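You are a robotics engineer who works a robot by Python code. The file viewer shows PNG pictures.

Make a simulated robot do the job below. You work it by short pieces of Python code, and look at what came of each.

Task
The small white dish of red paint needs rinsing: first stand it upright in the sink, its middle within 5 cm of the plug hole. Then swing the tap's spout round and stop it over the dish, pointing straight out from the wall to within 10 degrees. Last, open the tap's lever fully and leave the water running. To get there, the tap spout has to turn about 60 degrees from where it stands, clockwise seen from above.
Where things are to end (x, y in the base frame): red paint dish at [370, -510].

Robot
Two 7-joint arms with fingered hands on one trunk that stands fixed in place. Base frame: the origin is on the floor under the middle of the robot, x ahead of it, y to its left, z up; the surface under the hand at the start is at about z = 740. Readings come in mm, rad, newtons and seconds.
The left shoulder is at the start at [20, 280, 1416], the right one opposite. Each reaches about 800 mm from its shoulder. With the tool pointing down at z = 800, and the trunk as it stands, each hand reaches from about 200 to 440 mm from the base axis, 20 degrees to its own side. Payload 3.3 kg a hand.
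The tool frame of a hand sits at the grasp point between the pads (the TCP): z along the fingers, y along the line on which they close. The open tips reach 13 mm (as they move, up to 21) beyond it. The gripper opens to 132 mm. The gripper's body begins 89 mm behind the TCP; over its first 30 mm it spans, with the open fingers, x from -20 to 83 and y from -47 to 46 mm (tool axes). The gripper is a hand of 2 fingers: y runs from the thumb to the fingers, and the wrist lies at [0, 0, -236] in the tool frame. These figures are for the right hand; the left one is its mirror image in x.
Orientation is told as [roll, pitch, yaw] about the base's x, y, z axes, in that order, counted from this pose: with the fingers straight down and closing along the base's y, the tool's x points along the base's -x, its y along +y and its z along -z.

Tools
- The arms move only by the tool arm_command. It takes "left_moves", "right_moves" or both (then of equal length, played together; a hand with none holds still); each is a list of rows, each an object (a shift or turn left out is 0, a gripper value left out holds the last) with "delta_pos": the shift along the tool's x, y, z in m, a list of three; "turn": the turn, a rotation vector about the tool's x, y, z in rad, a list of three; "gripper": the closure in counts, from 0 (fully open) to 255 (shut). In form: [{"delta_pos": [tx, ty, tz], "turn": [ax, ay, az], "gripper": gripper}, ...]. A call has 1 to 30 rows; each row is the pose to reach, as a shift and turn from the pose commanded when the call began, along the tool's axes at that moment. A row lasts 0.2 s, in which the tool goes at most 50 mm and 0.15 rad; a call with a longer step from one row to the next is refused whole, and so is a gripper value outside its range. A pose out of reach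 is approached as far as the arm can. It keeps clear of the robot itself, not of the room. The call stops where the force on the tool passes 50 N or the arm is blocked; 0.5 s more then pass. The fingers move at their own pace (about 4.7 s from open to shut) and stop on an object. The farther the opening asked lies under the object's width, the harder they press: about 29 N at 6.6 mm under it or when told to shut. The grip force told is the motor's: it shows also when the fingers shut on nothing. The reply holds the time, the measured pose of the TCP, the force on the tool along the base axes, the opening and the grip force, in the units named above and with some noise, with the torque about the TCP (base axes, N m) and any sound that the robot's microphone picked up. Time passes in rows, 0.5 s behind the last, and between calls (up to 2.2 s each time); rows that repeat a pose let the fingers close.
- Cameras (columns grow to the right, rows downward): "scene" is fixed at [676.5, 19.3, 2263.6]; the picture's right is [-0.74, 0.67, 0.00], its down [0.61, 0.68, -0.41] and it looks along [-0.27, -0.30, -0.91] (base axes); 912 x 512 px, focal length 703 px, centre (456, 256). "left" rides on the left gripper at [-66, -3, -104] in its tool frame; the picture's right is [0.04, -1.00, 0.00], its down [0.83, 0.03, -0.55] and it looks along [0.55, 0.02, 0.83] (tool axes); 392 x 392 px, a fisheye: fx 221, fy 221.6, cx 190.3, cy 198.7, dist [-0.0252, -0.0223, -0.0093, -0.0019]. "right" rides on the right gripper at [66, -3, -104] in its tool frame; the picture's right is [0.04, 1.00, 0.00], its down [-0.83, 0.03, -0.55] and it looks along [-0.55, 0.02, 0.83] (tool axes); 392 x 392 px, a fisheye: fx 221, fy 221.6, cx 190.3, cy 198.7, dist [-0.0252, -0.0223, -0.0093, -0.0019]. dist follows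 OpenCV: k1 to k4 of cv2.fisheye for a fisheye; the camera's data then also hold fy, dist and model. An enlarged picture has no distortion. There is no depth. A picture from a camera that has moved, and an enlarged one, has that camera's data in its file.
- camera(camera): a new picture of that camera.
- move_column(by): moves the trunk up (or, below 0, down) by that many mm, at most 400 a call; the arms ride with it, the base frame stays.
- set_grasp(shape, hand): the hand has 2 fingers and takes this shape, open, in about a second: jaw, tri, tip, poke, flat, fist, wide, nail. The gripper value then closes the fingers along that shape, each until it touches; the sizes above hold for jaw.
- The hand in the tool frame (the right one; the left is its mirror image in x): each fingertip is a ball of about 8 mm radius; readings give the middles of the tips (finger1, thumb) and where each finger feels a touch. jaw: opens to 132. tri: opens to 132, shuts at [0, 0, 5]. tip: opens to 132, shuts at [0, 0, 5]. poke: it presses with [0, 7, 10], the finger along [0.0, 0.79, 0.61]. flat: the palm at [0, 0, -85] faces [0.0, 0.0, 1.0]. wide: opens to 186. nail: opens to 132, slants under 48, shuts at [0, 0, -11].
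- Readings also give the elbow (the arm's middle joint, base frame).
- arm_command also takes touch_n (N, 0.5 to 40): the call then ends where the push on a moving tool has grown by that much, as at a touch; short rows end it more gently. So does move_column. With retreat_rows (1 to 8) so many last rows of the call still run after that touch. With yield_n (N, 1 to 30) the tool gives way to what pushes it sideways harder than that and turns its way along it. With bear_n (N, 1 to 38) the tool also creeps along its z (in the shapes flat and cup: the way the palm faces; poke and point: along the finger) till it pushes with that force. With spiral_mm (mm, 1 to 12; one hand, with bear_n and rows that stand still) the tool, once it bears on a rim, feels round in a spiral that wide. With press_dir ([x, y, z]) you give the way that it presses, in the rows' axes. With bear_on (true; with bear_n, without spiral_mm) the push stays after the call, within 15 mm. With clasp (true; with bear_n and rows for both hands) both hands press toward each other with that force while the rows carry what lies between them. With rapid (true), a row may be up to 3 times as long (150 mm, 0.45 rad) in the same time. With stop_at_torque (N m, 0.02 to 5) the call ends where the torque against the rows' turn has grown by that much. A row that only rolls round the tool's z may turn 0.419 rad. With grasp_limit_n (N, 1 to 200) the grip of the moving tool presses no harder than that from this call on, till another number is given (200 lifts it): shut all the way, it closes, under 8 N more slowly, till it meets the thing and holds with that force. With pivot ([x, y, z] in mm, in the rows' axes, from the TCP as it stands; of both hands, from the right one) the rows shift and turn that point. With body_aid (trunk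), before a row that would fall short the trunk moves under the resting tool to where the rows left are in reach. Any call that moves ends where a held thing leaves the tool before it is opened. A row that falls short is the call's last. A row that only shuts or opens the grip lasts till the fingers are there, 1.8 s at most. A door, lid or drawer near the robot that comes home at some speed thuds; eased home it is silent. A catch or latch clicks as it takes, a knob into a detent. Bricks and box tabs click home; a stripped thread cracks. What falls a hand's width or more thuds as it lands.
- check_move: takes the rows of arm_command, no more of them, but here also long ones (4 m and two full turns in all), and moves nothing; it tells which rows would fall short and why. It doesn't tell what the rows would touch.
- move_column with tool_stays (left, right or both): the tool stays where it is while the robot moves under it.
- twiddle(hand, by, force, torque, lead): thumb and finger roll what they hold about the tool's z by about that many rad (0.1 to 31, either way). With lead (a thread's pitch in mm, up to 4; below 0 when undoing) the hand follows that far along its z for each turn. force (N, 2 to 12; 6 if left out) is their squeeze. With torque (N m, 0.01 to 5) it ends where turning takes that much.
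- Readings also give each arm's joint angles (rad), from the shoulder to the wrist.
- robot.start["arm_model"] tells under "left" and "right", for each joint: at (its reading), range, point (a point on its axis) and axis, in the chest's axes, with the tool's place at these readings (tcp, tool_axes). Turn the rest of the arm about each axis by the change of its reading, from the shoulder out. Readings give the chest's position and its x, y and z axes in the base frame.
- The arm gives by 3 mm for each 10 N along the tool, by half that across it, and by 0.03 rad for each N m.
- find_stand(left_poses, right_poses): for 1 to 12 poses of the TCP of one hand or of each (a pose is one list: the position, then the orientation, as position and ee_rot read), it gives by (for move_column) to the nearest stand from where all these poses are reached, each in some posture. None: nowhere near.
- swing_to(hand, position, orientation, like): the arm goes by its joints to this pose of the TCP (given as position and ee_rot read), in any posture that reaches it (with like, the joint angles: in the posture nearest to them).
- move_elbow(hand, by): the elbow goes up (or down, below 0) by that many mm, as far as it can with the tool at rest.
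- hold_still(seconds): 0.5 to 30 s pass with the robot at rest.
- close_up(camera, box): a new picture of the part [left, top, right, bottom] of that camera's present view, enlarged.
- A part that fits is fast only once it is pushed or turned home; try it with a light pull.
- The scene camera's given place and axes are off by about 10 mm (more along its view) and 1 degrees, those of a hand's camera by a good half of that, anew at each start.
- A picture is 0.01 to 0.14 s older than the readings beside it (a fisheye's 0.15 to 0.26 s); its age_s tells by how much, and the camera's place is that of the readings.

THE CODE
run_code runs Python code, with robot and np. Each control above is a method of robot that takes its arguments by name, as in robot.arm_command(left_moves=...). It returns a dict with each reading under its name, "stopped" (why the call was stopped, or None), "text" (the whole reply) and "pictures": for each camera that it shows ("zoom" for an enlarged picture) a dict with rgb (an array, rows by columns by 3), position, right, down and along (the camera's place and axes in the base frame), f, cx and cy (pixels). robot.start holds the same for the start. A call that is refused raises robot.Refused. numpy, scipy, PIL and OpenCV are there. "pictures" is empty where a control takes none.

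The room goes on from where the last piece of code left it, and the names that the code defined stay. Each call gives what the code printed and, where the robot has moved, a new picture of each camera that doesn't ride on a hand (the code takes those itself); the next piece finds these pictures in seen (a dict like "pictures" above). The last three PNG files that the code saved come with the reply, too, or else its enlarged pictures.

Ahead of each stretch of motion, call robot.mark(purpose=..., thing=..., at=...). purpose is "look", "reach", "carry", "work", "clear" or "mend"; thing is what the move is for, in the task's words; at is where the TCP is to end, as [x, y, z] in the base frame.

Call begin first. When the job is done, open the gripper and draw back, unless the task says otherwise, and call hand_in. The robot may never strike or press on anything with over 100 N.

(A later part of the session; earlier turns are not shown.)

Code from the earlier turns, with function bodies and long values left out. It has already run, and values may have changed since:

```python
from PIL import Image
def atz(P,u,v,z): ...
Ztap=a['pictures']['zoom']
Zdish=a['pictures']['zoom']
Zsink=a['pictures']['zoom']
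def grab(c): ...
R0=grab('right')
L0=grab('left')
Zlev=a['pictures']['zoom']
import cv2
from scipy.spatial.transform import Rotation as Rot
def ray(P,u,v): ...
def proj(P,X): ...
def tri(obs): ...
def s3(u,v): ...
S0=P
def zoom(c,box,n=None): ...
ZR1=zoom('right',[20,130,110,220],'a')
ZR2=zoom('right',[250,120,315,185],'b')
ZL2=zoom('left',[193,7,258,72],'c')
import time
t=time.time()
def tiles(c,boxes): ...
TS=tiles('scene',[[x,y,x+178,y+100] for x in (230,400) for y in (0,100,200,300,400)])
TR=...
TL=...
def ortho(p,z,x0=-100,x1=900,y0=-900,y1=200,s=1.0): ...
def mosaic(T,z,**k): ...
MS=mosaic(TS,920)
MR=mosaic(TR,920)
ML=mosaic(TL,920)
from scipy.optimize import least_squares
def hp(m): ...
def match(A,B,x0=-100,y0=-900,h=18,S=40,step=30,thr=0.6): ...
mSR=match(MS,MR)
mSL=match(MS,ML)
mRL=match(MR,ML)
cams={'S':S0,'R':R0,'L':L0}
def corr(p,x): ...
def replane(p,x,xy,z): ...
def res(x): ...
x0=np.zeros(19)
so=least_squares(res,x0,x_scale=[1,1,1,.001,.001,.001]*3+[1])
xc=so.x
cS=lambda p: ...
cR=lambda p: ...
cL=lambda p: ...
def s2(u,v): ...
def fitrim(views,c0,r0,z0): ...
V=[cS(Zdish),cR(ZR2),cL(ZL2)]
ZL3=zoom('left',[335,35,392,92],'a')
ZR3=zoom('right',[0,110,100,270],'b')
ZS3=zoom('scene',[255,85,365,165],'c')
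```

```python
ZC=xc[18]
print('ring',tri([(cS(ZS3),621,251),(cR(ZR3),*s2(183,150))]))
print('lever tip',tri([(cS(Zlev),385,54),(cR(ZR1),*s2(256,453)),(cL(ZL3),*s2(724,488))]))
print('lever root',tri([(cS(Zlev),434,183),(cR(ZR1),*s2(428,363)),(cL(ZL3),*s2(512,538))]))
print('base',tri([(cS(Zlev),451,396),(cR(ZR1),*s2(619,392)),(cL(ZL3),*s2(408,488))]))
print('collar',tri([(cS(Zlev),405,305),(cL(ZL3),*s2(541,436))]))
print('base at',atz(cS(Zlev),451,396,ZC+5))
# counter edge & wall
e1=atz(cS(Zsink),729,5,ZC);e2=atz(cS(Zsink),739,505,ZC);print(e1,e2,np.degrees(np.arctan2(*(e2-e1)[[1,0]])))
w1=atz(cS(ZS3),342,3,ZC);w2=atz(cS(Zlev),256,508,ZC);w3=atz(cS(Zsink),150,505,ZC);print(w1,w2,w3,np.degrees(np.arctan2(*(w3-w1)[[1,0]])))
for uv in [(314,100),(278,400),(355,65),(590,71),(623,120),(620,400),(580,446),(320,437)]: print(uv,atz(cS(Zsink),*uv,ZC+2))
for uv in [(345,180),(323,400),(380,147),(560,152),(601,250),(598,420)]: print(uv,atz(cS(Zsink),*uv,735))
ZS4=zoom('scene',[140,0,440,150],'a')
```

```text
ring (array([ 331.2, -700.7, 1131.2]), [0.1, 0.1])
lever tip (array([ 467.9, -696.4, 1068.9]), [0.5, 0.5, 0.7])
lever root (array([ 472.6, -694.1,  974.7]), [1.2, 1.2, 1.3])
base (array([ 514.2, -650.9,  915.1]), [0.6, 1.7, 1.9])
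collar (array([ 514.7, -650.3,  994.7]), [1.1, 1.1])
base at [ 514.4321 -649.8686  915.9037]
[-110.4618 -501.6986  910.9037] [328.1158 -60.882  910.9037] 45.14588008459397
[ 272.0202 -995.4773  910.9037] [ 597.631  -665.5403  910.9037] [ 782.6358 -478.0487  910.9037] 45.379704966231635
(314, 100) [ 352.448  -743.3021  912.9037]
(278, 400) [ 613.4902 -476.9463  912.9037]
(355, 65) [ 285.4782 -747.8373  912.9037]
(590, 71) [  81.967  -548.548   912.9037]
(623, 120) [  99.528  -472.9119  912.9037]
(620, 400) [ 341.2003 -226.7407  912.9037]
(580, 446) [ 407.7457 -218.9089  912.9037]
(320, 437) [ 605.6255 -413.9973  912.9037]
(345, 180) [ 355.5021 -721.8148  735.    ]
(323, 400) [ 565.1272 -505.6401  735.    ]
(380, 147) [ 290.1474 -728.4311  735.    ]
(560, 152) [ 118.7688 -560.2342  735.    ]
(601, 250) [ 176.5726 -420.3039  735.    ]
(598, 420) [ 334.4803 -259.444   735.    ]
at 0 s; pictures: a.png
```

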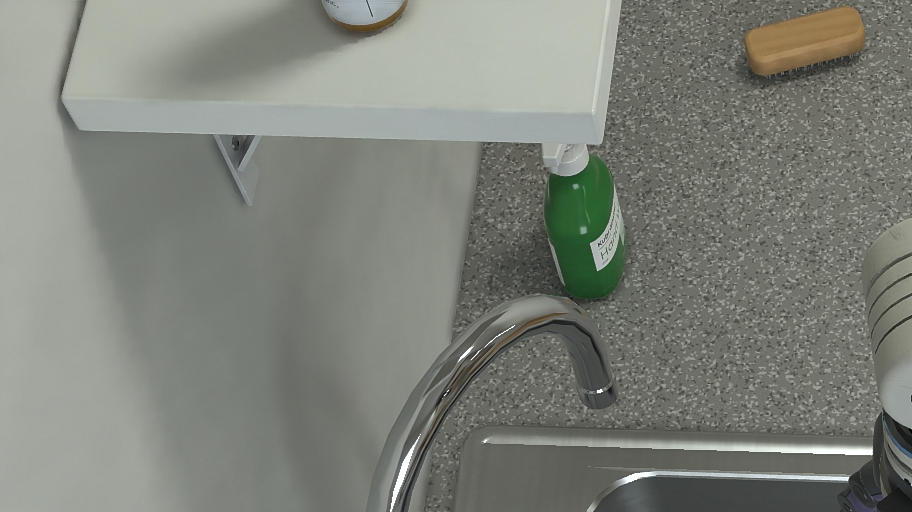

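```python
TB=np.array([514.4,-650.4,0]);aw=np.radians(45.2)
U=np.array([np.cos(aw),np.sin(aw),0]);N=np.array([-np.sin(aw),np.cos(aw),0]);Z=np.array([0,0,1.])
def onplane(p,u,v,X0,n):
    o,d=ray(p,u,v);return o+d*((X0-o)@n)/(d@n)
def loc(X): X=np.array(X)-TB;return np.array([X@U,X@N,X[2]]).round(1)
sh=onplane(cS(ZS4),62,97,TB-70*N,N);print('shelf',sh,loc(sh),loc(atz(cS(ZS4),595,110,sh[2])))
e=np.array([-183.2,-50.3,0]);e/=np.linalg.norm(e);pn=np.cross(Z,e)
for uv in [(330,240),(345,180),(380,120),(420,78),(460,58),(495,72),(508,105)]:
    X=onplane(cS(Ztap),*uv,TB,pn);print('S',((X-TB)@e).round(),X[2].round())
for uv in [(540,460),(420,570),(300,612),(160,598),(40,535),(10,205),(100,165),(183,150),(240,150)]:
    X=onplane(cR(ZR3),*s2(*uv),TB,pn);print('R',((X-TB)@e).round(),X[2].round())
RD=np.diag([-1.,1,-1])
def rpy2R(a): return Rot.from_euler('xyz',a).as_matrix()@RD
def R2rpy(R): return Rot.from_matrix(R@RD).as_euler('xyz')
def aim(heading,down,roll=0):
    # tool z at heading (deg), 'down' deg below horizontal; roll about tool z
    return Rot.from_euler('z',heading,degrees=True).as_matrix()@Rot.from_euler('y',-(90-down),degrees=True).as_matrix()@RD@Rot.from_euler('z',roll,degrees=True).as_matrix()
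def pose(p,R): return [float(v) for v in (*p,*R2rpy(R))]
for yaw in (45,0,-45,-90,90,180):
    r=robot.find_stand(right_poses=[pose([447,-137,925],aim(yaw,90)),pose([370,-510,745],aim(yaw,90))]);print(yaw,r['text'])
for h,d,ro in [(-30,30,0),(-30,30,180),(-30,50,0),(-30,50,180),(-45,10,0),(-45,10,180)]:
    r=robot.find_stand(right_poses=[pose([468,-696,1050],aim(h,d,ro))]);print(h,d,ro,r['text'])
```

```text
shelf [ 526.2604 -737.7988 1504.3024] [ -53.7  -70.  1504.3] [ -54.7  167.9 1504.3]
S 9.0 1209.0
S 39.0 1244.0
S 82.0 1259.0
S 124.0 1255.0
S 161.0 1233.0
S 188.0 1185.0
S 191.0 1140.0
R 2.0 1084.0
R 2.0 1180.0
R 23.0 1226.0
R 58.0 1251.0
R 93.0 1257.0
R 183.0 1192.0
R 190.0 1160.0
R 190.0 1131.0
R 187.0 1111.0
45 by: -300.0
0 by: -300.0
-45 by: -300.0
-90 by: -300.0
90 by: -300.0
180 by: -300.0
-30 30 0 by: -100.0
-30 30 180 by: -100.0
-30 50 0 by: -200.0
-30 50 180 by: -200.0
-45 10 0 by: -100.0
-45 10 180 by: -100.0
at 0 s; pictures: scene
```

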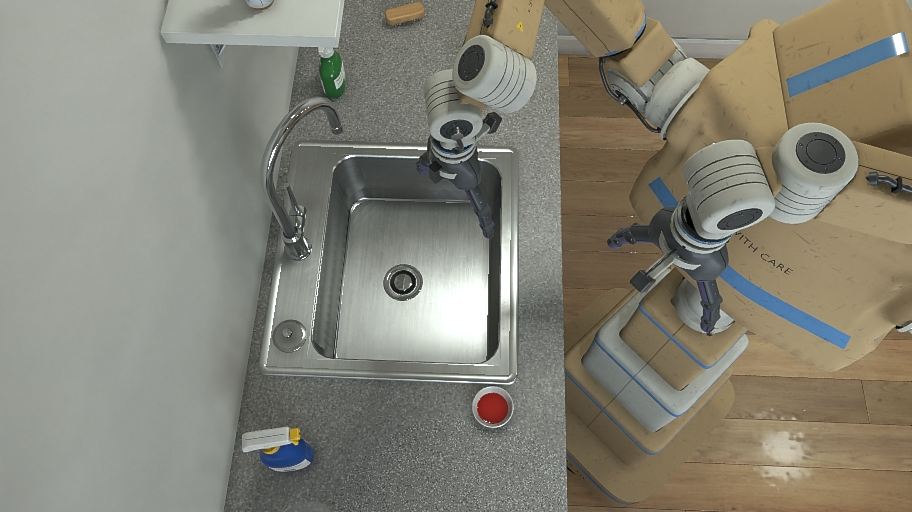

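```python
ZS5=zoom('scene',[520,240,800,512],'a')
ZL5=zoom('left',[125,70,255,200],'b')
ZR5=zoom('right',[225,0,345,100],'c')
```

```text
at 0 s; pictures: a.png, b.png, c.png
```

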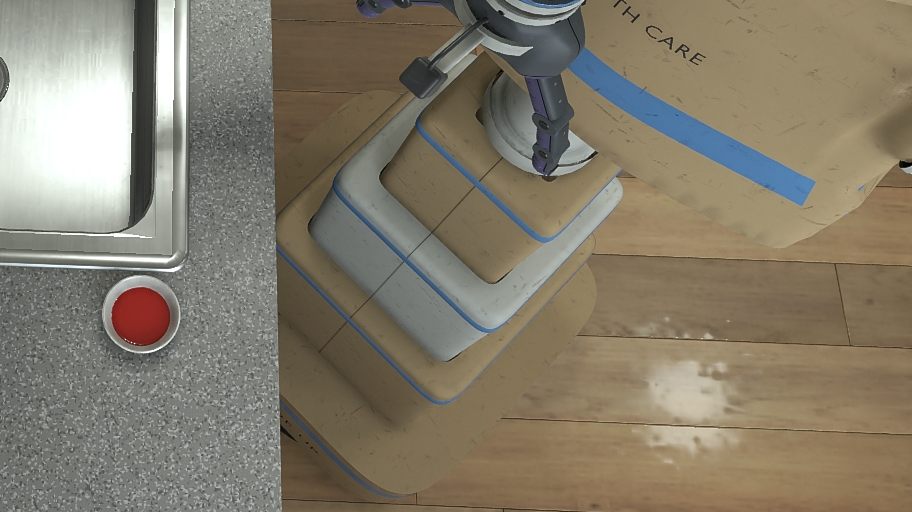

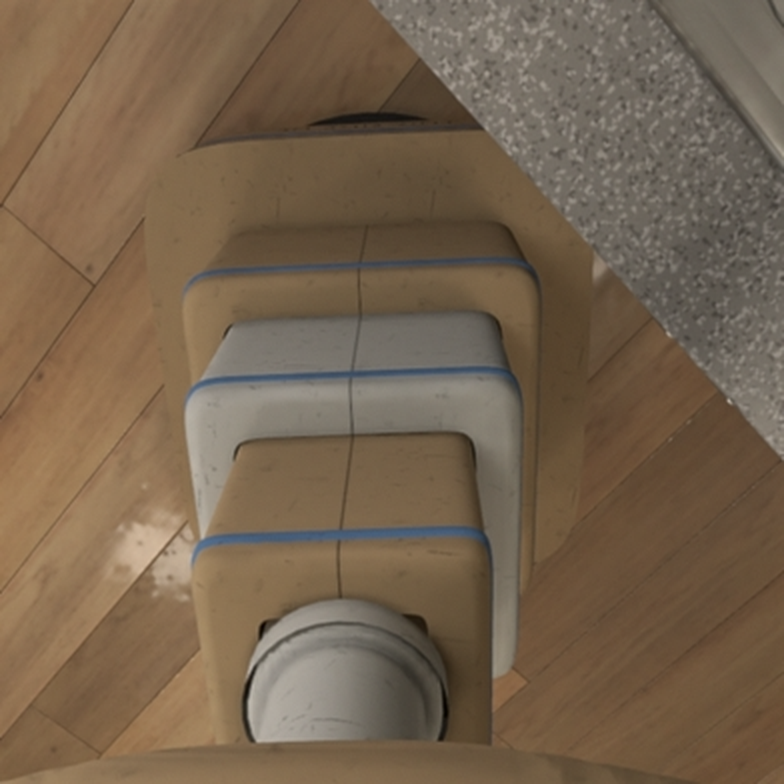

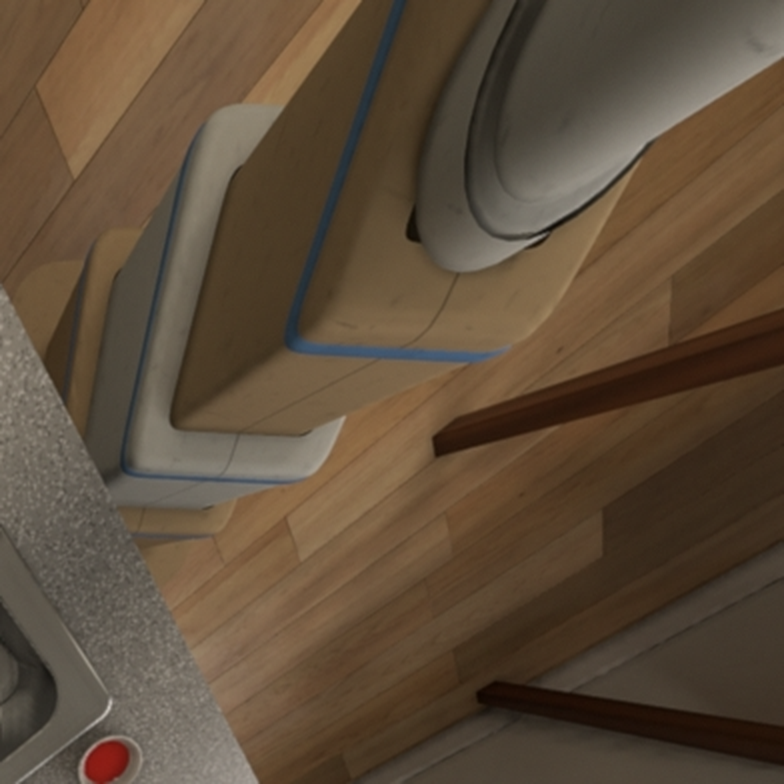

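```python
AM=robot.start['arm_model']['right'];RNG=np.array(AM['range']);Q0=np.array(AM['at'])
CH=np.array(robot.start['chest position']);CA=np.array(robot.start['chest axes']).T
def fk(q,ch=CH,ca=CA,M=AM):
    R=np.eye(3);t=np.zeros(3);pts=[]
    for i in range(7):
        p=np.array(M['point'][i]);a=np.array(M['axis'][i]);a=a/np.linalg.norm(a)
        pts.append(R@p+t)
        Ri=cv2.Rodrigues(a*(q[i]-M['at'][i]))[0]
        t=R@(p-Ri@p)+t;R=R@Ri
    return ca@(R@np.array(M['tcp'])+t)+ch,ca@R@np.array(M['tool_axes']).T,np.array(pts)@ca.T+ch
def ik(p,R,q0,ch=CH,w=0.5):
    def f(q):
        a,b,_=fk(q,ch);return np.r_[a-p,300*cv2.Rodrigues(b@R.T)[0].ravel(),w*(q-q0)]
    s=least_squares(f,np.clip(q0,RNG[:,0]+.051,RNG[:,1]-.051),bounds=(RNG[:,0]+.05,RNG[:,1]-.05),max_nfev=60)
    return s.x,np.linalg.norm(s.fun[:6])
print(fk(Q0))
from scipy.spatial.transform import Slerp
def follow(wps,q,ch,n=6):
    p0,R0_,_=fk(q,ch)
    for name,p,R in wps:
        sl=Slerp([0,1],Rot.from_matrix([R0_,R]));em=0
        for s in np.linspace(0,1,n+1)[1:]:
            q,e=ik(p0+(np.array(p)-p0)*s,sl(s).as_matrix(),q,ch);em=max(em,e)
        p0,R0_=np.array(p,float),R
        print('  ',name,q.round(2),'err',round(em,1),round(e,1),'elbow',fk(q,ch)[2][3].round())
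    return q
for dz in (-220,-260,-300):
    print(dz);ch=CH+[0,0,dz]
    q=follow([('over',[447,-137,1000],aim(0,90)),('dish',[447,-137,928],aim(0,90)),('up',[430,-200,1000],aim(-5,90)),('oversink',[370,-510,950],aim(-30,90)),('sink',[370,-510,748],aim(-30,90)),('out',[350,-510,1000],aim(-35,80)),
      ('pre',[290,-645,1170],aim(-55,20)),('spout',[331,-700,1150],aim(-55,20)),('mid',[330,-601,1150],aim(-50,20)),('end',[380,-516,1150],aim(-45,20)),('back',[340,-480,1165],aim(-45,20)),('prel',[400,-660,1060],aim(-30,20)),('lever',[468,-696,1050],aim(-30,20))],Q0,ch)
```

```text
(array([ 335.0261, -358.8697, 1315.2272]), array([[-1.    , -0.0006,  0.0016],
       [-0.0006,  1.    , -0.0009],
       [-0.0016, -0.0009, -1.    ]]), array([[  20.489 , -213.9962, 1416.8249],
       [  20.5157, -279.9964, 1416.7929],
       [  46.2444, -332.716 , 1481.5061],
       [ 131.774 , -443.1854, 1632.7137],
       [ 294.2326, -330.4602, 1602.3186],
       [ 334.682 , -358.6428, 1551.5321],
       [ 334.706 , -358.6327, 1496.5312]]))
-220
   over [-1.1   2.52  1.31  1.88 -1.23  0.31  1.3 ] err 103.5 103.5 elbow [ 249. -428. 1304.]
   dish [-1.1   2.52  1.08  1.93 -1.01  0.23  1.32] err 111.9 111.9 elbow [ 250. -430. 1298.]
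   up [-1.1   2.52  1.3   1.82 -1.34  0.34  1.3 ] err 102.2 60.3 elbow [ 249. -428. 1304.]
   oversink [-0.97  2.1   0.85  1.47 -1.41  0.31  0.87] err 28.3 0.0 elbow [ 166. -521. 1275.]
   sink [-1.1   2.38 -0.02  1.63 -0.27  0.24  1.3 ] err 49.4 49.4 elbow [ 221. -482. 1266.]
   out [-0.33  2.44 -0.11  1.92 -0.71  0.41  1.35] err 11.1 0.0 elbow [ 119. -470. 1397.]
   pre [ 0.26  2.52 -0.46  2.46 -0.95 -0.71  1.72] err 3.7 3.7 elbow [ -14. -461. 1424.]
   spout [ 0.27  2.28 -0.52  2.2  -0.83 -0.77  1.39] err 0.0 0.0 elbow [  -4. -511. 1375.]
   mid [ 0.    2.52 -0.24  2.46 -1.02 -0.75  1.92] err 13.7 13.7 elbow [  48. -456. 1429.]
   end [-0.31  2.52  0.31  2.46 -1.42 -0.59  2.24] err 23.4 23.4 elbow [ 120. -444. 1418.]
   back [-0.15  2.52  0.42  2.46 -1.42 -0.33  2.12] err 63.0 63.0 elbow [  83. -441. 1433.]
   prel [ 0.24  2.08 -0.98  2.08  0.26 -0.65  0.48] err 50.7 0.0 elbow [   7. -545. 1319.]
   lever [ 0.13  1.82 -0.61  1.75 -0.02 -0.53  0.43] err 0.0 0.0 elbow [  36. -566. 1255.]
-260
   over [-1.1   2.52  1.43  1.84 -1.35  0.35  1.28] err 104.4 104.4 elbow [ 248. -428. 1267.]
   dish [-1.1   2.52  1.21  1.9  -1.13  0.28  1.31] err 105.7 105.7 elbow [ 250. -429. 1261.]
   up [-1.06  2.52  1.37  1.79 -1.42  0.39  1.28] err 97.2 63.2 elbow [ 244. -428. 1274.]
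   oversink [-0.79  2.17  0.68  1.46 -1.42  0.43  0.86] err 33.5 0.0 elbow [ 163. -511. 1267.]
   sink [-1.1   2.44 -0.03  1.56 -0.27  0.34  1.34] err 17.2 17.2 elbow [ 232. -468. 1232.]
   out [-0.25  2.46 -0.06  1.88 -0.82  0.52  1.3 ] err 0.0 0.0 elbow [ 103. -465. 1368.]
   pre [ 0.41  2.48 -0.34  2.43 -1.1  -0.55  1.66] err 0.0 0.0 elbow [ -44. -466. 1373.]
   spout [ 0.36  2.28 -0.42  2.16 -0.96 -0.65  1.36] err 0.0 0.0 elbow [ -20. -508. 1336.]
   mid [ 0.16  2.52 -0.18  2.46 -1.1  -0.6   1.84] err 5.0 5.0 elbow [  11. -455. 1391.]
   end [-0.16  2.52  0.35  2.46 -1.42 -0.47  2.13] err 13.7 13.7 elbow [  86. -443. 1391.]
   back [ 0.01  2.52  0.44  2.46 -1.42 -0.21  2.02] err 49.1 49.1 elbow [  44. -441. 1400.]
   prel [ 0.47  2.11 -0.95  2.1  -0.02 -0.59  0.55] err 39.4 0.0 elbow [ -24. -542. 1280.]
   lever [ 0.35  1.83 -0.63  1.77 -0.22 -0.5   0.43] err 0.0 0.0 elbow [  22. -566. 1219.]
-300
   over [-1.06  2.52  1.49  1.82 -1.42  0.4   1.26] err 109.1 109.1 elbow [ 242. -428. 1238.]
   dish [-1.1   2.52  1.33  1.87 -1.25  0.32  1.3 ] err 107.4 103.4 elbow [ 249. -428. 1225.]
   up [-0.95  2.52  1.33  1.79 -1.42  0.48  1.27] err 96.2 70.2 elbow [ 229. -428. 1258.]
   oversink [-0.66  2.26  0.55  1.43 -1.42  0.55  0.83] err 41.8 0.0 elbow [ 160. -495. 1258.]
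   sink [-1.04  2.4   0.08  1.53 -0.46  0.41  1.26] err 0.0 0.0 elbow [ 221. -476. 1201.]
   out [-0.21  2.41  0.1   1.79 -1.06  0.58  1.19] err 0.0 0.0 elbow [  93. -473. 1324.]
   pre [ 0.5   2.44 -0.2   2.34 -1.23 -0.41  1.56] err 0.0 0.0 elbow [ -59. -473. 1322.]
   spout [ 0.42  2.27 -0.3   2.09 -1.09 -0.54  1.3 ] err 0.0 0.0 elbow [ -29. -508. 1293.]
   mid [ 0.29  2.43 -0.03  2.42 -1.27 -0.46  1.75] err 0.0 0.0 elbow [ -15. -471. 1335.]
   end [-0.03  2.52  0.38  2.44 -1.42 -0.37  2.03] err 5.4 5.4 elbow [  55. -442. 1358.]
   back [ 0.14  2.52  0.46  2.46 -1.42 -0.13  1.93] err 33.9 33.9 elbow [  11. -440. 1361.]
   prel [ 0.85  2.03 -0.91  2.09 -0.44 -0.53  0.55] err 23.4 0.0 elbow [ -50. -551. 1203.]
   lever [ 0.61  1.78 -0.62  1.76 -0.46 -0.48  0.4 ] err 0.0 0.0 elbow [  14. -568. 1166.]
at 0 s; pictures: none, as the robot has not moved
```

```python
rng=np.random.default_rng(0)
def allik(p,R,ch,n=30):
    out=[]
    for i in range(n):
        q,e=ik(np.array(p,float),R,rng.uniform(RNG[:,0],RNG[:,1]),ch,w=0.05)
        if e<1 and all(np.abs(q-o).max()>0.2 for o in out): out.append(q)
    return sorted(out,key=lambda q:q[0])
t=time.time()
for dz in (-150,-280):
    ch=CH+[0,0,dz]
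    for name,p,R in [('over',[447,-137,1000],aim(0,90)),('dish',[447,-137,928],aim(0,90)),('oversink',[370,-510,970],aim(-30,90)),('sink',[370,-510,748],aim(-30,90))]:
        print(dz,name)
        for q in allik(p,R,ch): print('   ',q.round(2),fk(q,ch)[2][3].round())
print(time.time()-t)
```

```text
-150 over
    [ 1.81  0.11 -1.87  1.23 -1.39  0.32  1.11] [ 307. -285. 1328.]
    [ 2.04  0.02 -2.32  1.38 -0.91  0.59  1.38] [ 290. -266. 1381.]
-150 dish
    [ 1.59  0.11 -1.78  1.13 -1.39  0.11  1.03] [ 313. -284. 1267.]
    [ 1.86  0.01 -2.34  1.32 -0.88  0.45  1.36] [ 306. -262. 1330.]
-150 oversink
    [-1.    2.12  0.66  1.51 -1.17  0.31  0.94] [ 174. -519. 1338.]
    [-0.88  2.23  0.37  1.56 -0.95  0.41  1.05] [ 180. -504. 1365.]
    [-0.79  2.47 -0.07  1.63 -0.47  0.53  1.28] [ 202. -463. 1405.]
    [ 1.88  1.11 -2.02  1.44 -1.42  0.16  0.84] [ 170. -529. 1302.]
    [1.89 0.08 2.01 1.52 1.12 0.34 2.06] [ 298. -329. 1345.]
    [ 2.03  1.07 -2.27  1.48 -1.3   0.24  0.89] [ 172. -525. 1321.]
-150 sink
    [ 0.38  0.3   0.59  1.05 -0.57 -1.53 -1.14] [ 144. -382. 1022.]
    [ 0.39  0.23  0.51  1.11  0.19 -1.56 -1.79] [ 149. -358. 1016.]
    [ 0.4   0.35  0.58  0.99 -0.78 -1.49 -0.93] [ 147. -396. 1029.]
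    [ 0.42  0.21  0.47  1.08  0.45 -1.54 -2.01] [ 158. -355. 1019.]
    [ 0.56  0.19  0.5   0.92  0.95 -1.43 -2.51] [ 191. -347. 1039.]
    [ 0.63  0.72 -0.33  0.7  -1.26 -0.76 -0.06] [ 174. -464. 1099.]
    [ 0.79  0.81 -0.92  0.75 -1.2  -0.35  0.22] [ 187. -476. 1127.]
    [ 0.88  0.84 -1.17  0.79 -1.15 -0.21  0.34] [ 192. -480. 1138.]
    [ 0.98  0.15  1.4   0.71  1.25 -0.56  2.95] [ 259. -351. 1113.]
    [ 1.05  0.16  1.6   0.74  1.21 -0.38  2.83] [ 266. -355. 1125.]
    [ 1.18  0.19  1.97  0.84  1.08 -0.09  2.58] [ 276. -362. 1149.]
    [ 1.24  0.85 -2.09  0.98 -0.79  0.2   0.8 ] [ 215. -482. 1184.]
    [1.38 0.31 2.51 1.02 0.7  0.25 2.13] [ 283. -385. 1193.]
-280 over
    [ 2.18  0.01 -2.09  1.13 -1.4   0.76  1.03] [ 267. -257. 1292.]
    [ 2.35 -0.04 -2.41  1.32 -0.9   0.95  1.35] [ 243. -250. 1325.]
-280 dish
    [ 1.98  0.08 -1.95  1.23 -1.39  0.5   1.11] [ 293. -278. 1244.]
    [ 2.11  0.05 -2.19  1.33 -1.12  0.66  1.26] [ 280. -271. 1271.]
-280 oversink
    [-0.66  2.26  0.55  1.43 -1.42  0.55  0.83] [ 160. -495. 1278.]
    [-0.56  2.36  0.29  1.5  -1.19  0.67  0.93] [ 157. -479. 1302.]
    [2.1  0.05 1.79 1.43 1.41 0.56 2.19] [ 273. -323. 1279.]
    [2.32 0.1  2.11 1.55 0.96 0.75 1.99] [ 242. -333. 1321.]
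-280 sink
    [ 1.31  1.09 -1.52  1.28 -1.36 -0.06  0.71] [ 176. -525. 1097.]
    [ 1.43  0.06  1.71  1.27  1.4  -0.1   2.34] [ 306. -325. 1091.]
    [ 1.44  1.09 -1.73  1.31 -1.28  0.01  0.76] [ 178. -525. 1111.]
    [1.69 0.14 2.17 1.41 0.98 0.21 2.09] [ 305. -345. 1156.]
    [ 1.77  1.02 -2.33  1.4  -1.01  0.2   0.92] [ 191. -517. 1152.]
    [1.88 0.3  2.51 1.49 0.55 0.37 1.83] [ 288. -381. 1198.]
5.274252414703369
at 0 s; pictures: none, as the robot has not moved
```

```python
for dz in (-180,):
    ch=CH+[0,0,dz]
    qo,e_=ik(np.array([447,-137,1030.]),aim(0,90),np.array([2.1,0.02,-2.2,1.35,-1.0,0.65,1.35]),ch);print(qo,e_)
    for s in np.linspace(0,1,11):
        q=Q0+(qo-Q0)*s;p,R,pts=fk(q,ch);print(round(s,1),'tcp',p.round(),loc(p),'z',R[:,2].round(2),'wr',pts[5].round(),loc(pts[5]),'el',pts[3].round())
    q=follow([('dish',[447,-137,928],aim(0,90)),('up',[440,-170,975],aim(0,90)),('in',[410,-320,960],aim(0,90)),('oversink',[370,-510,800],aim(0,90)),('sink',[370,-510,748],aim(0,90)),('out',[350,-510,900],aim(-10,85)),
      ('pre',[290,-645,1180],aim(-55,30)),('spout',[331,-700,1150],aim(-55,30)),('mid',[330,-601,1150],aim(-50,30)),('end',[380,-516,1150],aim(-45,30)),('back',[345,-485,1170],aim(-45,30)),('prel',[400,-660,1080],aim(-30,30)),('lever',[468,-696,1050],aim(-30,30))],qo,ch)
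def row(p0,R0_,p,R,g=None):
    d={'delta_pos':[float(v) for v in R0_.T@(np.array(p)-p0)/1000],'turn':[float(v) for v in Rot.from_matrix(R0_.T@R).as_rotvec()]}
    if g is not None: d['gripper']=int(round(g))
    return d
p0=np.array(robot.start['right_position']);Rr=rpy2R(robot.start['right_ee_rot'])
print(robot.check_move(right_moves=[row(p0,Rr,[447,-137,1108],aim(0,90))]))
print(robot.check_move(right_moves=[row(p0,Rr,[370,-510,928],aim(0,90))]))
```

```text
[ 2.1358  0.0361 -2.2428  1.3457 -1.0584  0.6881  1.2962] 7.126076161823576e-05
0.0 tcp [ 335. -359. 1135.] [  80.5  332.7 1135.2] z [ 0. -0. -1.] wr [ 335. -359. 1372.] [  80.4  333.1 1371.5] el [ 132. -443. 1453.]
0.1 tcp [ 330. -425. 1141.] [  29.5  289.7 1140.8] z [ 0.13  0.18 -0.97] wr [ 299. -468. 1371.] [ -22.7  281.3 1371.1] el [  71. -502. 1421.]
0.2 tcp [ 323. -455. 1114.] [   3.3  273.6 1114. ] z [ 0.24  0.38 -0.89] wr [ 267. -546. 1325.] [-100.1  249.6 1325.1] el [  34. -544. 1362.]
0.3 tcp [ 330. -440. 1071.] [  19.1  279.1 1071.1] z [ 0.28  0.58 -0.76] wr [ 263. -577. 1252.] [-125.3  230.4 1251.8] el [  29. -568. 1290.]
0.4 tcp [ 351. -383. 1034.] [  74.3  304.1 1033.7] z [ 0.25  0.74 -0.62] wr [ 292. -559. 1180.] [ -91.8  221.7 1180.2] el [  59. -570. 1225.]
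0.5 tcp [ 373. -299. 1014.] [ 149.6  348.2 1014.1] z [ 0.12  0.85 -0.51] wr [ 344. -500. 1135.] [ -13.7  227.1 1134.6] el [ 116. -551. 1183.]
0.6 tcp [ 382. -208. 1009.] [ 220.2  405.5 1009.3] z [-0.06  0.87 -0.48] wr [ 395. -415. 1124.] [  83.2  250.6 1123.7] el [ 184. -515. 1174.]
0.7 tcp [ 378. -135. 1007.] [ 269.2  460.1 1007. ] z [-0.23  0.79 -0.57] wr [ 431. -322. 1141.] [ 173.9  290.3 1140.9] el [ 245. -463. 1199.]
0.8 tcp [ 375.  -97. 1000.] [294.8 488.6 999.9] z [-0.3   0.61 -0.74] wr [ 447. -240. 1174.] [ 243.7  337.  1173.8] el [ 286. -402. 1250.]
0.9 tcp [ 396. -100.  998.] [307.  471.9 998.4] z [-0.23  0.33 -0.92] wr [ 450. -178. 1215.] [ 290.   378.7 1214.9] el [ 297. -336. 1315.]
1.0 tcp [ 447. -137. 1030.] [ 316.8  409.6 1030. ] z [ 0.  0. -1.] wr [ 447. -137. 1266.] [ 316.9  409.6 1266.3] el [ 277. -268. 1378.]
   dish [ 1.9   0.04 -2.25  1.33 -0.98  0.47  1.32] err 0.0 0.0 elbow [ 303. -270. 1313.]
   up [ 2.02  0.16 -2.23  1.47 -1.04  0.5   1.29] err 0.0 0.0 elbow [ 290. -304. 1348.]
   in [ 2.06  0.61 -2.29  1.7  -1.1   0.34  1.03] err 0.0 0.0 elbow [ 250. -430. 1338.]
   oversink [ 1.6   0.97 -2.3   1.3  -0.89  0.19  0.39] err 0.0 0.0 elbow [ 203. -508. 1223.]
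   sink [ 1.44  0.88 -2.33  1.15 -0.73  0.24  0.41] err 0.0 0.0 elbow [ 218. -491. 1191.]
   out [ 1.67  1.27 -1.83  1.64 -1.32 -0.03  0.54] err 0.0 0.0 elbow [ 132. -551. 1240.]
   pre [ 0.5   2.13 -0.29  2.4  -1.42 -0.52  1.62] err 107.7 0.0 elbow [ -27. -531. 1380.]
   spout [ 0.59  1.94 -0.48  2.09 -1.24 -0.67  1.23] err 0.0 0.0 elbow [ -10. -557. 1327.]
   mid [ 0.09  2.16 -0.05  2.46 -1.37 -0.62  1.84] err 0.0 0.0 elbow [  34. -522. 1400.]
   end [-0.34  2.52  0.28  2.46 -1.31 -0.52  2.2 ] err 6.9 6.6 elbow [ 126. -444. 1455.]
   back [-0.26  2.52  0.46  2.46 -1.42 -0.26  2.18] err 39.4 39.4 elbow [ 109. -440. 1465.]
   prel [ 0.45  2.   -0.88  2.02 -0.24 -0.51  0.6 ] err 28.7 0.0 elbow [  -8. -554. 1336.]
   lever [ 0.31  1.66 -0.55  1.65 -0.39 -0.45  0.37] err 0.0 0.0 elbow [  40. -571. 1255.]
{'stopped': None, 'text': 'right hand would fall short: row 1 (row 1: joint 2, 5 at its end (1 is at the shoulder); short by 174.0 mm and 0.0 rad; another posture of the arm reaches the last pose; with body_aid the robot looks for a place from which the rows are in reach)\nright fingertips at the last pose, as now bent (base frame): [[446.0, -62.0, 1104.0], [446.0, -210.0, 1104.0]]', 'right hand would fall short': 'row 1 (row 1: joint 2, 5 at its end (1 is at the shoulder); short by 174.0 mm and 0.0 rad; another posture of the arm reaches the last pose; with body_aid the robot looks for a place from which the rows are in reach)', 'right fingertips at the last pose, as now bent (base frame)': [[446.0, -62.0, 1104.0], [446.0, -210.0, 1104.0]], 'pictures': {}}
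{'stopped': None, 'text': 'right hand would fall short: row 1 (row 1: joint 1, 2 at its end (1 is at the shoulder); short by 82.0 mm and 0.0 rad; another posture of the arm reaches the last pose; with body_aid the robot looks for a place from which the rows are in reach)\nright fingertips at the last pose, as now bent (base frame): [[369.0, -435.0, 924.0], [369.0, -583.0, 925.0]]', 'right hand would fall short': 'row 1 (row 1: joint 1, 2 at its end (1 is at the shoulder); short by 82.0 mm and 0.0 rad; another posture of the arm reaches the last pose; with body_aid the robot looks for a place from which the rows are in reach)', 'right fingertips at the last pose, as now bent (base frame)': [[369.0, -435.0, 924.0], [369.0, -583.0, 925.0]], 'pictures': {}}
at 0 s; pictures: scene
```

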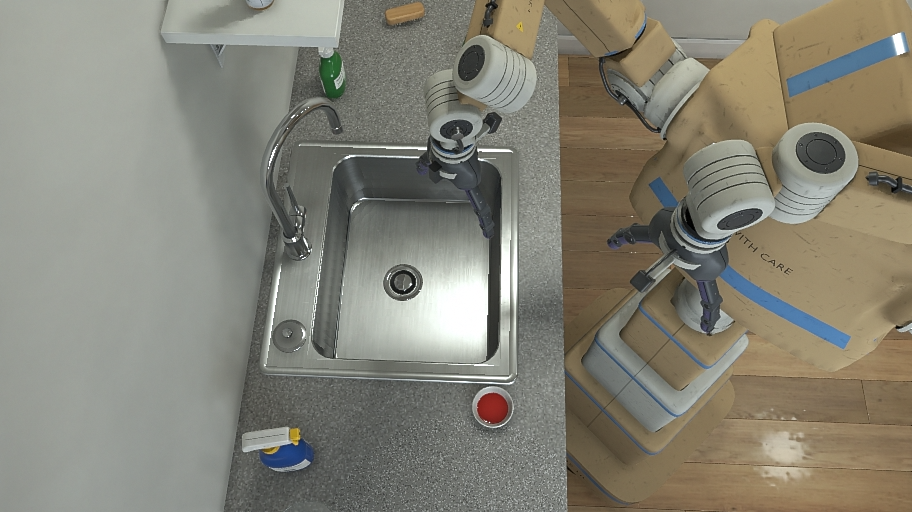

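```python
def show(r,keys=('stopped','right_position','right_ee_rot','right_contact_force','right_moment','right_width','right_finger_force','right_fingertips','right_joint angles','right_elbow','chest position')):
    global last
    last=r
    print('\n'.join(l for l in r['text'].split('\n') if not l.startswith('left_') and not l.startswith('chest axes') and not l.startswith('trunk')))
robot.mark(purpose='reach',thing='small white dish of red paint',at=[447,-137,928])
r=robot.move_column(by=-170);show(r)
if not r['stopped']:
    ch=np.array(r['chest position'])
    qo,e_=ik(np.array([447,-137,1030.]),aim(0,90),np.array([2.1,0.03,-2.22,1.35,-1.05,0.65,1.3]),ch)
    r=robot.swing_to(hand='right',position=[447,-137,1030],orientation=[0,0,0],like=[float(v) for v in qo]);show(r)
    R1=grab('right');Image.fromarray(R1['rgb']).resize((784,784),Image.LANCZOS).save('a.png')
```

```text
clock: 2.6
right_position: [337.1, -362.7, 1141.5]
right_ee_rot: [0.001, 0.002, 0.002]
right_contact_force: [0.1, -0.1, -0.3]
right_moment: [-0.01, -0.01, 0.02]
right_width: 132.0
right_finger_force: 0.1
right_shape: jaw
right_fingertips: [[0.2, 74.2, 5.7], [-0.3, -74.1, 5.2]]
right_joint angles: [-0.295, 2.559, 0.456, 1.957, -1.058, 0.805, 1.005]
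right_elbow: [121.1, -431.0, 1477.4]
chest position: [6.4, -2.0, 1245.4]
Traceback (most recent call last):
  File "code13", line 11, in <module>
    r=robot.swing_to(hand='right',position=[447,-137,1030],orientation=[0,0,0],like=[float(v) for v in qo]);show(r)
Refused: it found no way there; nothing moved
at 3 s; pictures: scene
```

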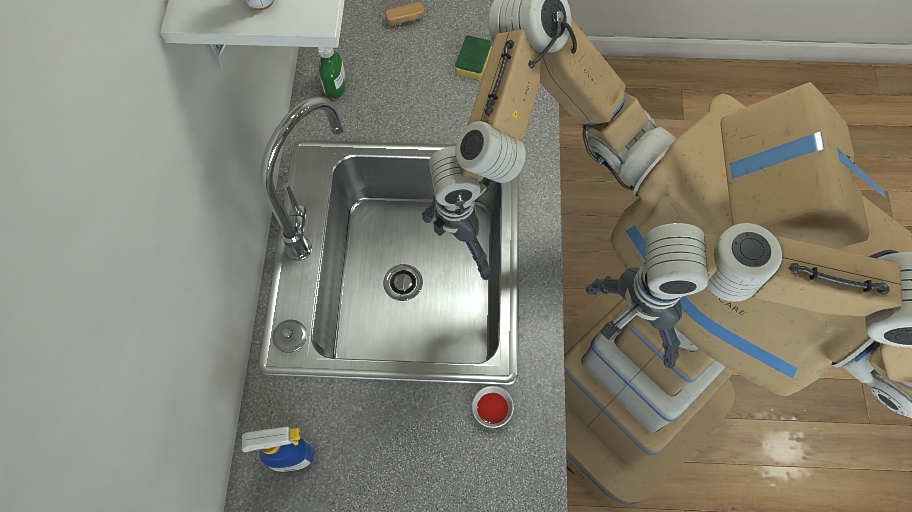

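```python
qc=np.array(last['right_joint angles']);ch=np.array(last['chest position']);print(qo,last['left_position'],last['left_elbow'],last['left_joint angles'])
def swingsim(qa,qb,ch,pr=False):
    P=np.array([fk(qa+(qb-qa)*s,ch)[0] for s in np.linspace(0,1,21)])
    W=np.array([loc(fk(qa+(qb-qa)*s,ch)[2][5]) for s in np.linspace(0,1,21)])
    d=P[-1]-P[0];t=np.clip((P-P[0])@d/(d@d),0,1)
    dev=np.linalg.norm(P-P[0]-t[:,None]*d,axis=1).max();sink=min(P[0,2],P[-1,2])-P[:,2].min()
    dev2=np.linalg.norm(P-P[0]-np.linspace(0,1,21)[:,None]*d,axis=1).max()
    if pr: print(P[::2].round())
    return round(dev),round(dev2),round(sink),W[:,1].min()
print(swingsim(qc,qo,ch,True))
def cur(): return np.array(last['right_position']),rpy2R(last['right_ee_rot'])
p0,Rr=cur()
for p in ([447,-137,1030],[447,-137,980],[447,-137,928],[430,-200,1030],[420,-250,1030]):
    q,e_=ik(np.array(p,float),aim(0,90),qo,ch)
    print(p,q.round(2),swingsim(qc,q,ch),robot.check_move(right_moves=[row(p0,Rr,p,aim(0,90))])['text'].split('\n')[0])
```

```text
[ 2.1139  0.0495 -2.2279  1.3667 -1.0609  0.652   1.3054] [281.1, -48.8, 1281.5] [106.2, 164.5, 1501.3] [2.894, -0.333, -2.251, 1.182, -0.119, 1.538, -0.756]
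[[ 336. -358. 1149.]
 [ 333. -423. 1157.]
 [ 328. -455. 1131.]
 [ 336. -442. 1087.]
 [ 357. -387. 1048.]
 [ 379. -304. 1025.]
 [ 388. -214. 1017.]
 [ 384. -141. 1013.]
 [ 380. -102. 1004.]
 [ 399. -103. 1001.]
 [ 447. -137. 1030.]]
(104, 156, 29, np.float64(221.8))
[447, -137, 1030] [ 2.11  0.05 -2.23  1.37 -1.06  0.65  1.31] (104, 156, 29, np.float64(221.8)) right hand would fall short: row 1 (row 1: joint 2, 5 at its end (1 is at the shoulder); short by 162.0 mm and 0.0 rad; another posture of the arm reaches the last pose; with body_aid the robot looks for a place from which the rows are in reach)
[447, -137, 980] [ 2.01  0.05 -2.24  1.38 -1.01  0.54  1.33] (119, 160, 24, np.float64(223.8)) right hand would fall short: row 1 (row 1: joint 2, 5 at its end (1 is at the shoulder); short by 168.0 mm and 0.0 rad; another posture of the arm reaches the last pose; with body_aid the robot looks for a place from which the rows are in reach)
[447, -137, 928] [ 1.9   0.03 -2.3   1.35 -0.93  0.46  1.35] (134, 165, 22, np.float64(224.5)) right hand would fall short: row 1 (row 1: joint 2, 5 at its end (1 is at the shoulder); short by 177.0 mm and 0.0 rad; another posture of the arm reaches the last pose; with body_aid the robot looks for a place from which the rows are in reach)
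[430, -200, 1030] [ 2.15  0.26 -2.22  1.58 -1.08  0.56  1.26] (106, 143, 27, np.float64(234.2)) right hand would fall short: row 1 (row 1: joint 2, 5 at its end (1 is at the shoulder); short by 96.0 mm and 0.0 rad; another posture of the arm reaches the last pose; with body_aid the robot looks for a place from which the rows are in reach)
[420, -250, 1030] [ 2.17  0.42 -2.21  1.67 -1.15  0.5   1.17] (114, 140, 30, np.float64(240.4)) right hand would fall short: row 1 (row 1: joint 2, 5 at its end (1 is at the shoulder); short by 35.0 mm and 0.017 rad; another posture of the arm reaches the last pose; with body_aid the robot looks for a place from which the rows are in reach)
at 3 s; pictures: scene
```

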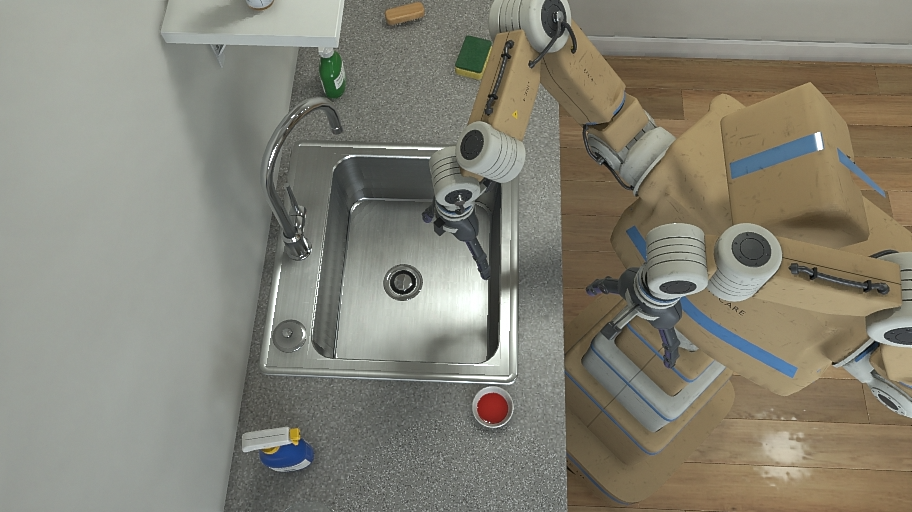

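```python
def lowest(qa,qb,ch):
    m=1e9
    for s in np.linspace(0,1,41):
        p,R,_=fk(qa+(qb-qa)*s,ch)
        m=min(m,min((p+R@np.array(v))[2] for v in([0,83,13],[0,-83,13],[90,0,-95])))
    return round(m)
print(lowest(qc,qo,ch))
for p in ([447,-137,1080],[435,-180,1070],[430,-200,1080],[420,-230,1080]):
    q,e_=ik(np.array(p,float),aim(0,90),qo,ch)
    print(p,q.round(2),round(e_,1),swingsim(qc,q,ch),lowest(qc,q,ch),fk(q,ch)[2][3:6].round().tolist(),robot.find_stand(right_poses=[pose(p,aim(0,90))])['text'])
print(robot.find_stand(right_poses=[pose([370,-510,748],aim(0,90))])['text'])
```

```text
947
[447, -137, 1080] [ 2.13  0.05 -2.06  1.23 -1.34  0.67  1.12] 0.0 (109, 168, 47, np.float64(212.2)) 964 [[278.0, -269.0, 1390.0], [407.0, -118.0, 1372.0], [447.0, -137.0, 1316.0]] by: 0.0
[435, -180, 1070] [ 2.24  0.18 -2.23  1.49 -1.1   0.69  1.25] 0.0 (99, 144, 34, np.float64(227.4)) 973 [[262.0, -309.0, 1412.0], [392.0, -166.0, 1361.0], [435.0, -180.0, 1306.0]] by: 0.0
[430, -200, 1080] [ 2.27  0.24 -2.24  1.54 -1.12  0.69  1.22] 0.0 (99, 140, 37, np.float64(230.0)) 978 [[255.0, -326.0, 1419.0], [388.0, -185.0, 1371.0], [430.0, -200.0, 1316.0]] by: 0.0
[420, -230, 1080] [ 2.27  0.35 -2.2   1.61 -1.19  0.64  1.17] 0.0 (104, 138, 38, np.float64(235.5)) 976 [[249.0, -358.0, 1415.0], [381.0, -214.0, 1373.0], [420.0, -230.0, 1316.0]] by: 0.0
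by: -100.0
at 3 s; pictures: scene
```

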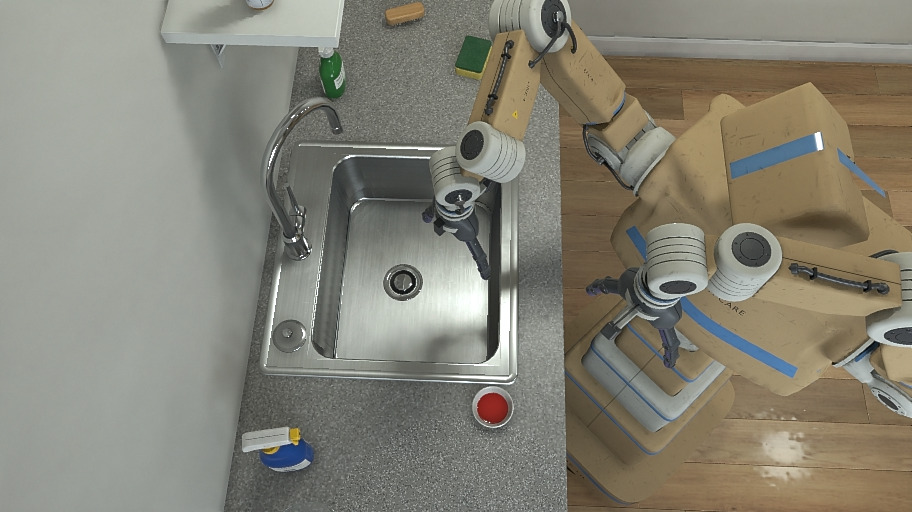

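```python
q,e_=ik(np.array([430,-200,1080.]),aim(0,90),qo,ch)
r=robot.swing_to(hand='right',position=[430,-200,1080],orientation=[0,0,0],like=[float(v) for v in q]);show(r)
R1=grab('right');Image.fromarray(R1['rgb']).resize((784,784),Image.LANCZOS).save('a.png')
```

```text
Traceback (most recent call last):
  File "code16", line 3, in <module>
    r=robot.swing_to(hand='right',position=[430,-200,1080],orientation=[0,0,0],like=[float(v) for v in q]);show(r)
Refused: it found no way there; nothing moved
at 3 s; pictures: scene
```

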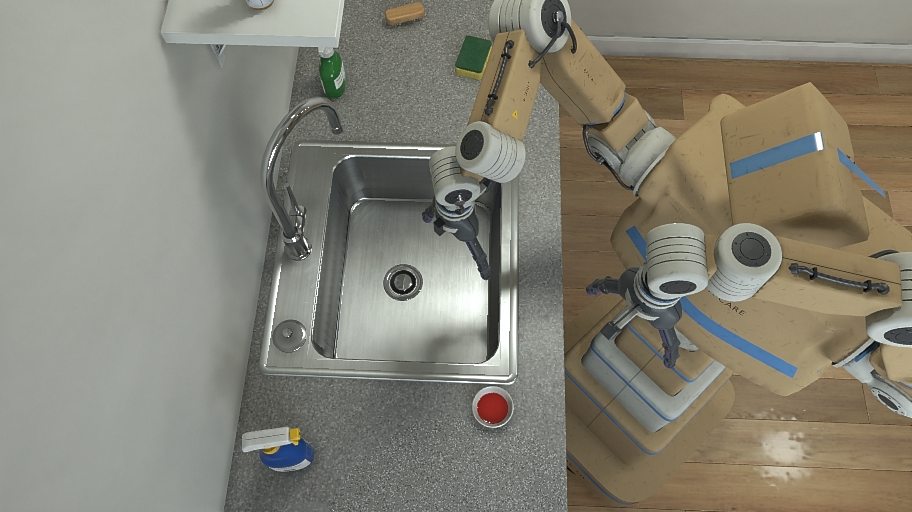

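```python
for q_ in allik([430,-200,1080],aim(0,90),ch,40): print(q_.round(2),swingsim(qc,q_,ch),lowest(qc,q_,ch))
try:
    r=robot.swing_to(hand='right',position=[430,-200,1080],orientation=[0,0,0]);show(r)
    R1=grab('right');Image.fromarray(R1['rgb']).resize((784,784),Image.LANCZOS).save('a.png')
except robot.Refused as ex: print(ex)
```

```text
[ 2.13  0.29 -1.98  1.46 -1.41  0.56  1.1 ] (112, 157, 45, np.float64(225.3)) 968
[ 2.32  0.21 -2.34  1.56 -1.    0.74  1.28] (97, 134, 37, np.float64(231.7)) 982
it found no way there; nothing moved
at 3 s; pictures: scene
```

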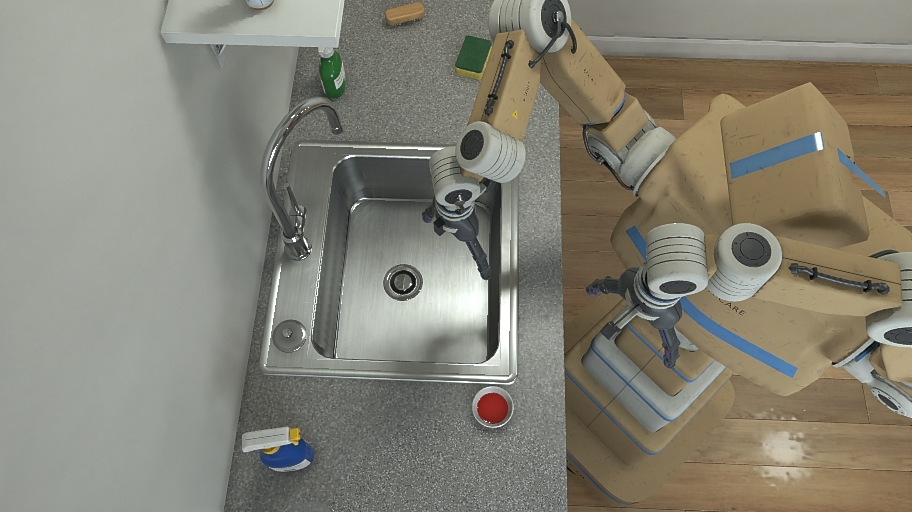

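```python
def chk(poses,pr=True):
    p0,Rr=cur()
    t=robot.check_move(right_moves=[row(p0,Rr,p,R) for p,R in poses])['text'].split('\n')[0]
    if pr: print(t[:600])
    return t
qt,_=ik(np.array([435,-180,1070.]),aim(0,90),qo,ch)
path=[fk(qc+(qt-qc)*s,ch)[:2] for s in np.linspace(0,1,25)[1:]]
chk(path+[([447,-137,928],aim(0,90))])
for h,d,ro in [(60,60,0),(60,50,0),(75,55,0),(45,50,0),(30,50,0),(60,45,0),(90,50,0)]:
    print(h,d,ro,end=' ');chk([([420,-190,1010],aim(h,d,ro)),([447,-137,928],aim(h,d,ro))])
```

```text
every row is in reach
60 60 0 right hand would fall short: row 2 (row 2: joint 1, 2 at its end (1 is at the shoulder); short by 29.0 mm and 0.0 rad; another posture of the arm reaches the last pose; with body_aid the robot looks for a place from which the rows are in reach)
60 50 0 right hand would fall short: row 2 (row 2: joint 1, 2 at its end (1 is at the shoulder); short by 15.0 mm and 0.0 rad; another posture of the arm reaches the last pose; with body_aid the robot looks for a place from which the rows are in reach)
75 55 0 right hand would fall short: row 2 (row 2: joint 1, 2 at its end (1 is at the shoulder); short by 26.0 mm and 0.0 rad; another posture of the arm reaches the last pose; with body_aid the robot looks for a place from which the rows are in reach)
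45 50 0 right hand would fall short: row 2 (row 2: joint 1, 2 at its end (1 is at the shoulder); short by 21.0 mm and 0.0 rad; another posture of the arm reaches the last pose; with body_aid the robot looks for a place from which the rows are in reach)
30 50 0 right hand would fall short: row 2 (row 2: joint 1, 2 at its end (1 is at the shoulder); short by 43.0 mm and 0.0 rad; another posture of the arm reaches the last pose; with body_aid the robot looks for a place from which the rows are in reach)
60 45 0 right hand would fall short: row 2 (row 2: joint 1, 2 at its end (1 is at the shoulder); short by 16.0 mm and 0.0 rad; another posture of the arm reaches the last pose; with body_aid the robot looks for a place from which the rows are in reach)
90 50 0 right hand would fall short: row 2 (row 2: joint 1, 2 at its end (1 is at the shoulder); short by 41.0 mm and 0.0 rad; another posture of the arm reaches the last pose; with body_aid the robot looks for a place from which the rows are in reach)
at 3 s; pictures: scene
```

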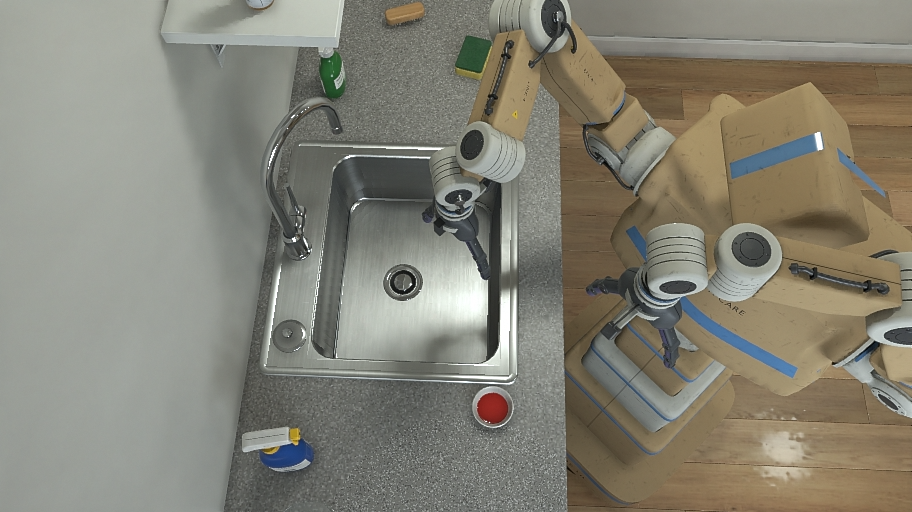

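```python
p0,Rr=cur()
ss=np.linspace(0,1,23)
JP=[fk(qc+(qt-qc)*s,ch)[:2] for s in ss]
pe=np.array([444,-145,1020.])
def mk(al,be):
    out=[]
    for s,(p,R) in list(zip(ss,JP))[1:]:
        off=p-(JP[0][0]+(JP[-1][0]-JP[0][0])*s)
        if s>0.5: off=off*np.cos((s-0.5)*np.pi)**2
        off[2]*=0.5
        rv=Rot.from_matrix(R@RD).as_rotvec()
        out.append((p0+(pe-p0)*s+be*off,Rot.from_rotvec(al*rv).as_matrix()@RD))
    return out
for al,be in [(1,1),(1,0.5),(1,0),(0.8,1),(0.8,0.5),(0.6,1),(0.6,0)]:
    print(al,be,chk(mk(al,be)+[([447,-137,928],aim(0,90))],False)[:200])
```

```text
1 1 every row is in reach
1 0.5 right hand would fall short: row 18, 19, 20, 21, 22, 23 (row 18: joint 1, 2 at its end (1 is at the shoulder); short by 4.0 mm and 0.052 rad; another posture of the arm reaches the last pose; with bod
1 0 right hand would fall short: row 18, 19, 20, 21, 22, 23 (row 18: joint 1, 2 at its end (1 is at the shoulder); short by 5.0 mm and 0.052 rad; another posture of the arm reaches the last pose; with bod
0.8 1 right hand would fall short: row 18, 19, 20, 21, 22, 23 (row 18: joint 1, 2 at its end (1 is at the shoulder); short by 8.0 mm and 0.105 rad; another posture of the arm reaches the last pose; with bod
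0.8 0.5 right hand would fall short: row 18, 19, 20, 21, 22, 23 (row 18: joint 1, 2 at its end (1 is at the shoulder); short by 8.0 mm and 0.087 rad; another posture of the arm reaches the last pose; with bod
0.6 1 right hand would fall short: row 17, 18, 19, 20, 21, 22, 23 (row 17: joint 1, 2 at its end (1 is at the shoulder); short by 6.0 mm and 0.035 rad; another posture of the arm reaches the last pose; with
0.6 0 right hand would fall short: row 17, 18, 19, 20, 21, 22, 23 (row 17: joint 1, 2 at its end (1 is at the shoulder); short by 5.0 mm and 0.017 rad; another posture of the arm reaches the last pose; with
at 3 s; pictures: scene
```

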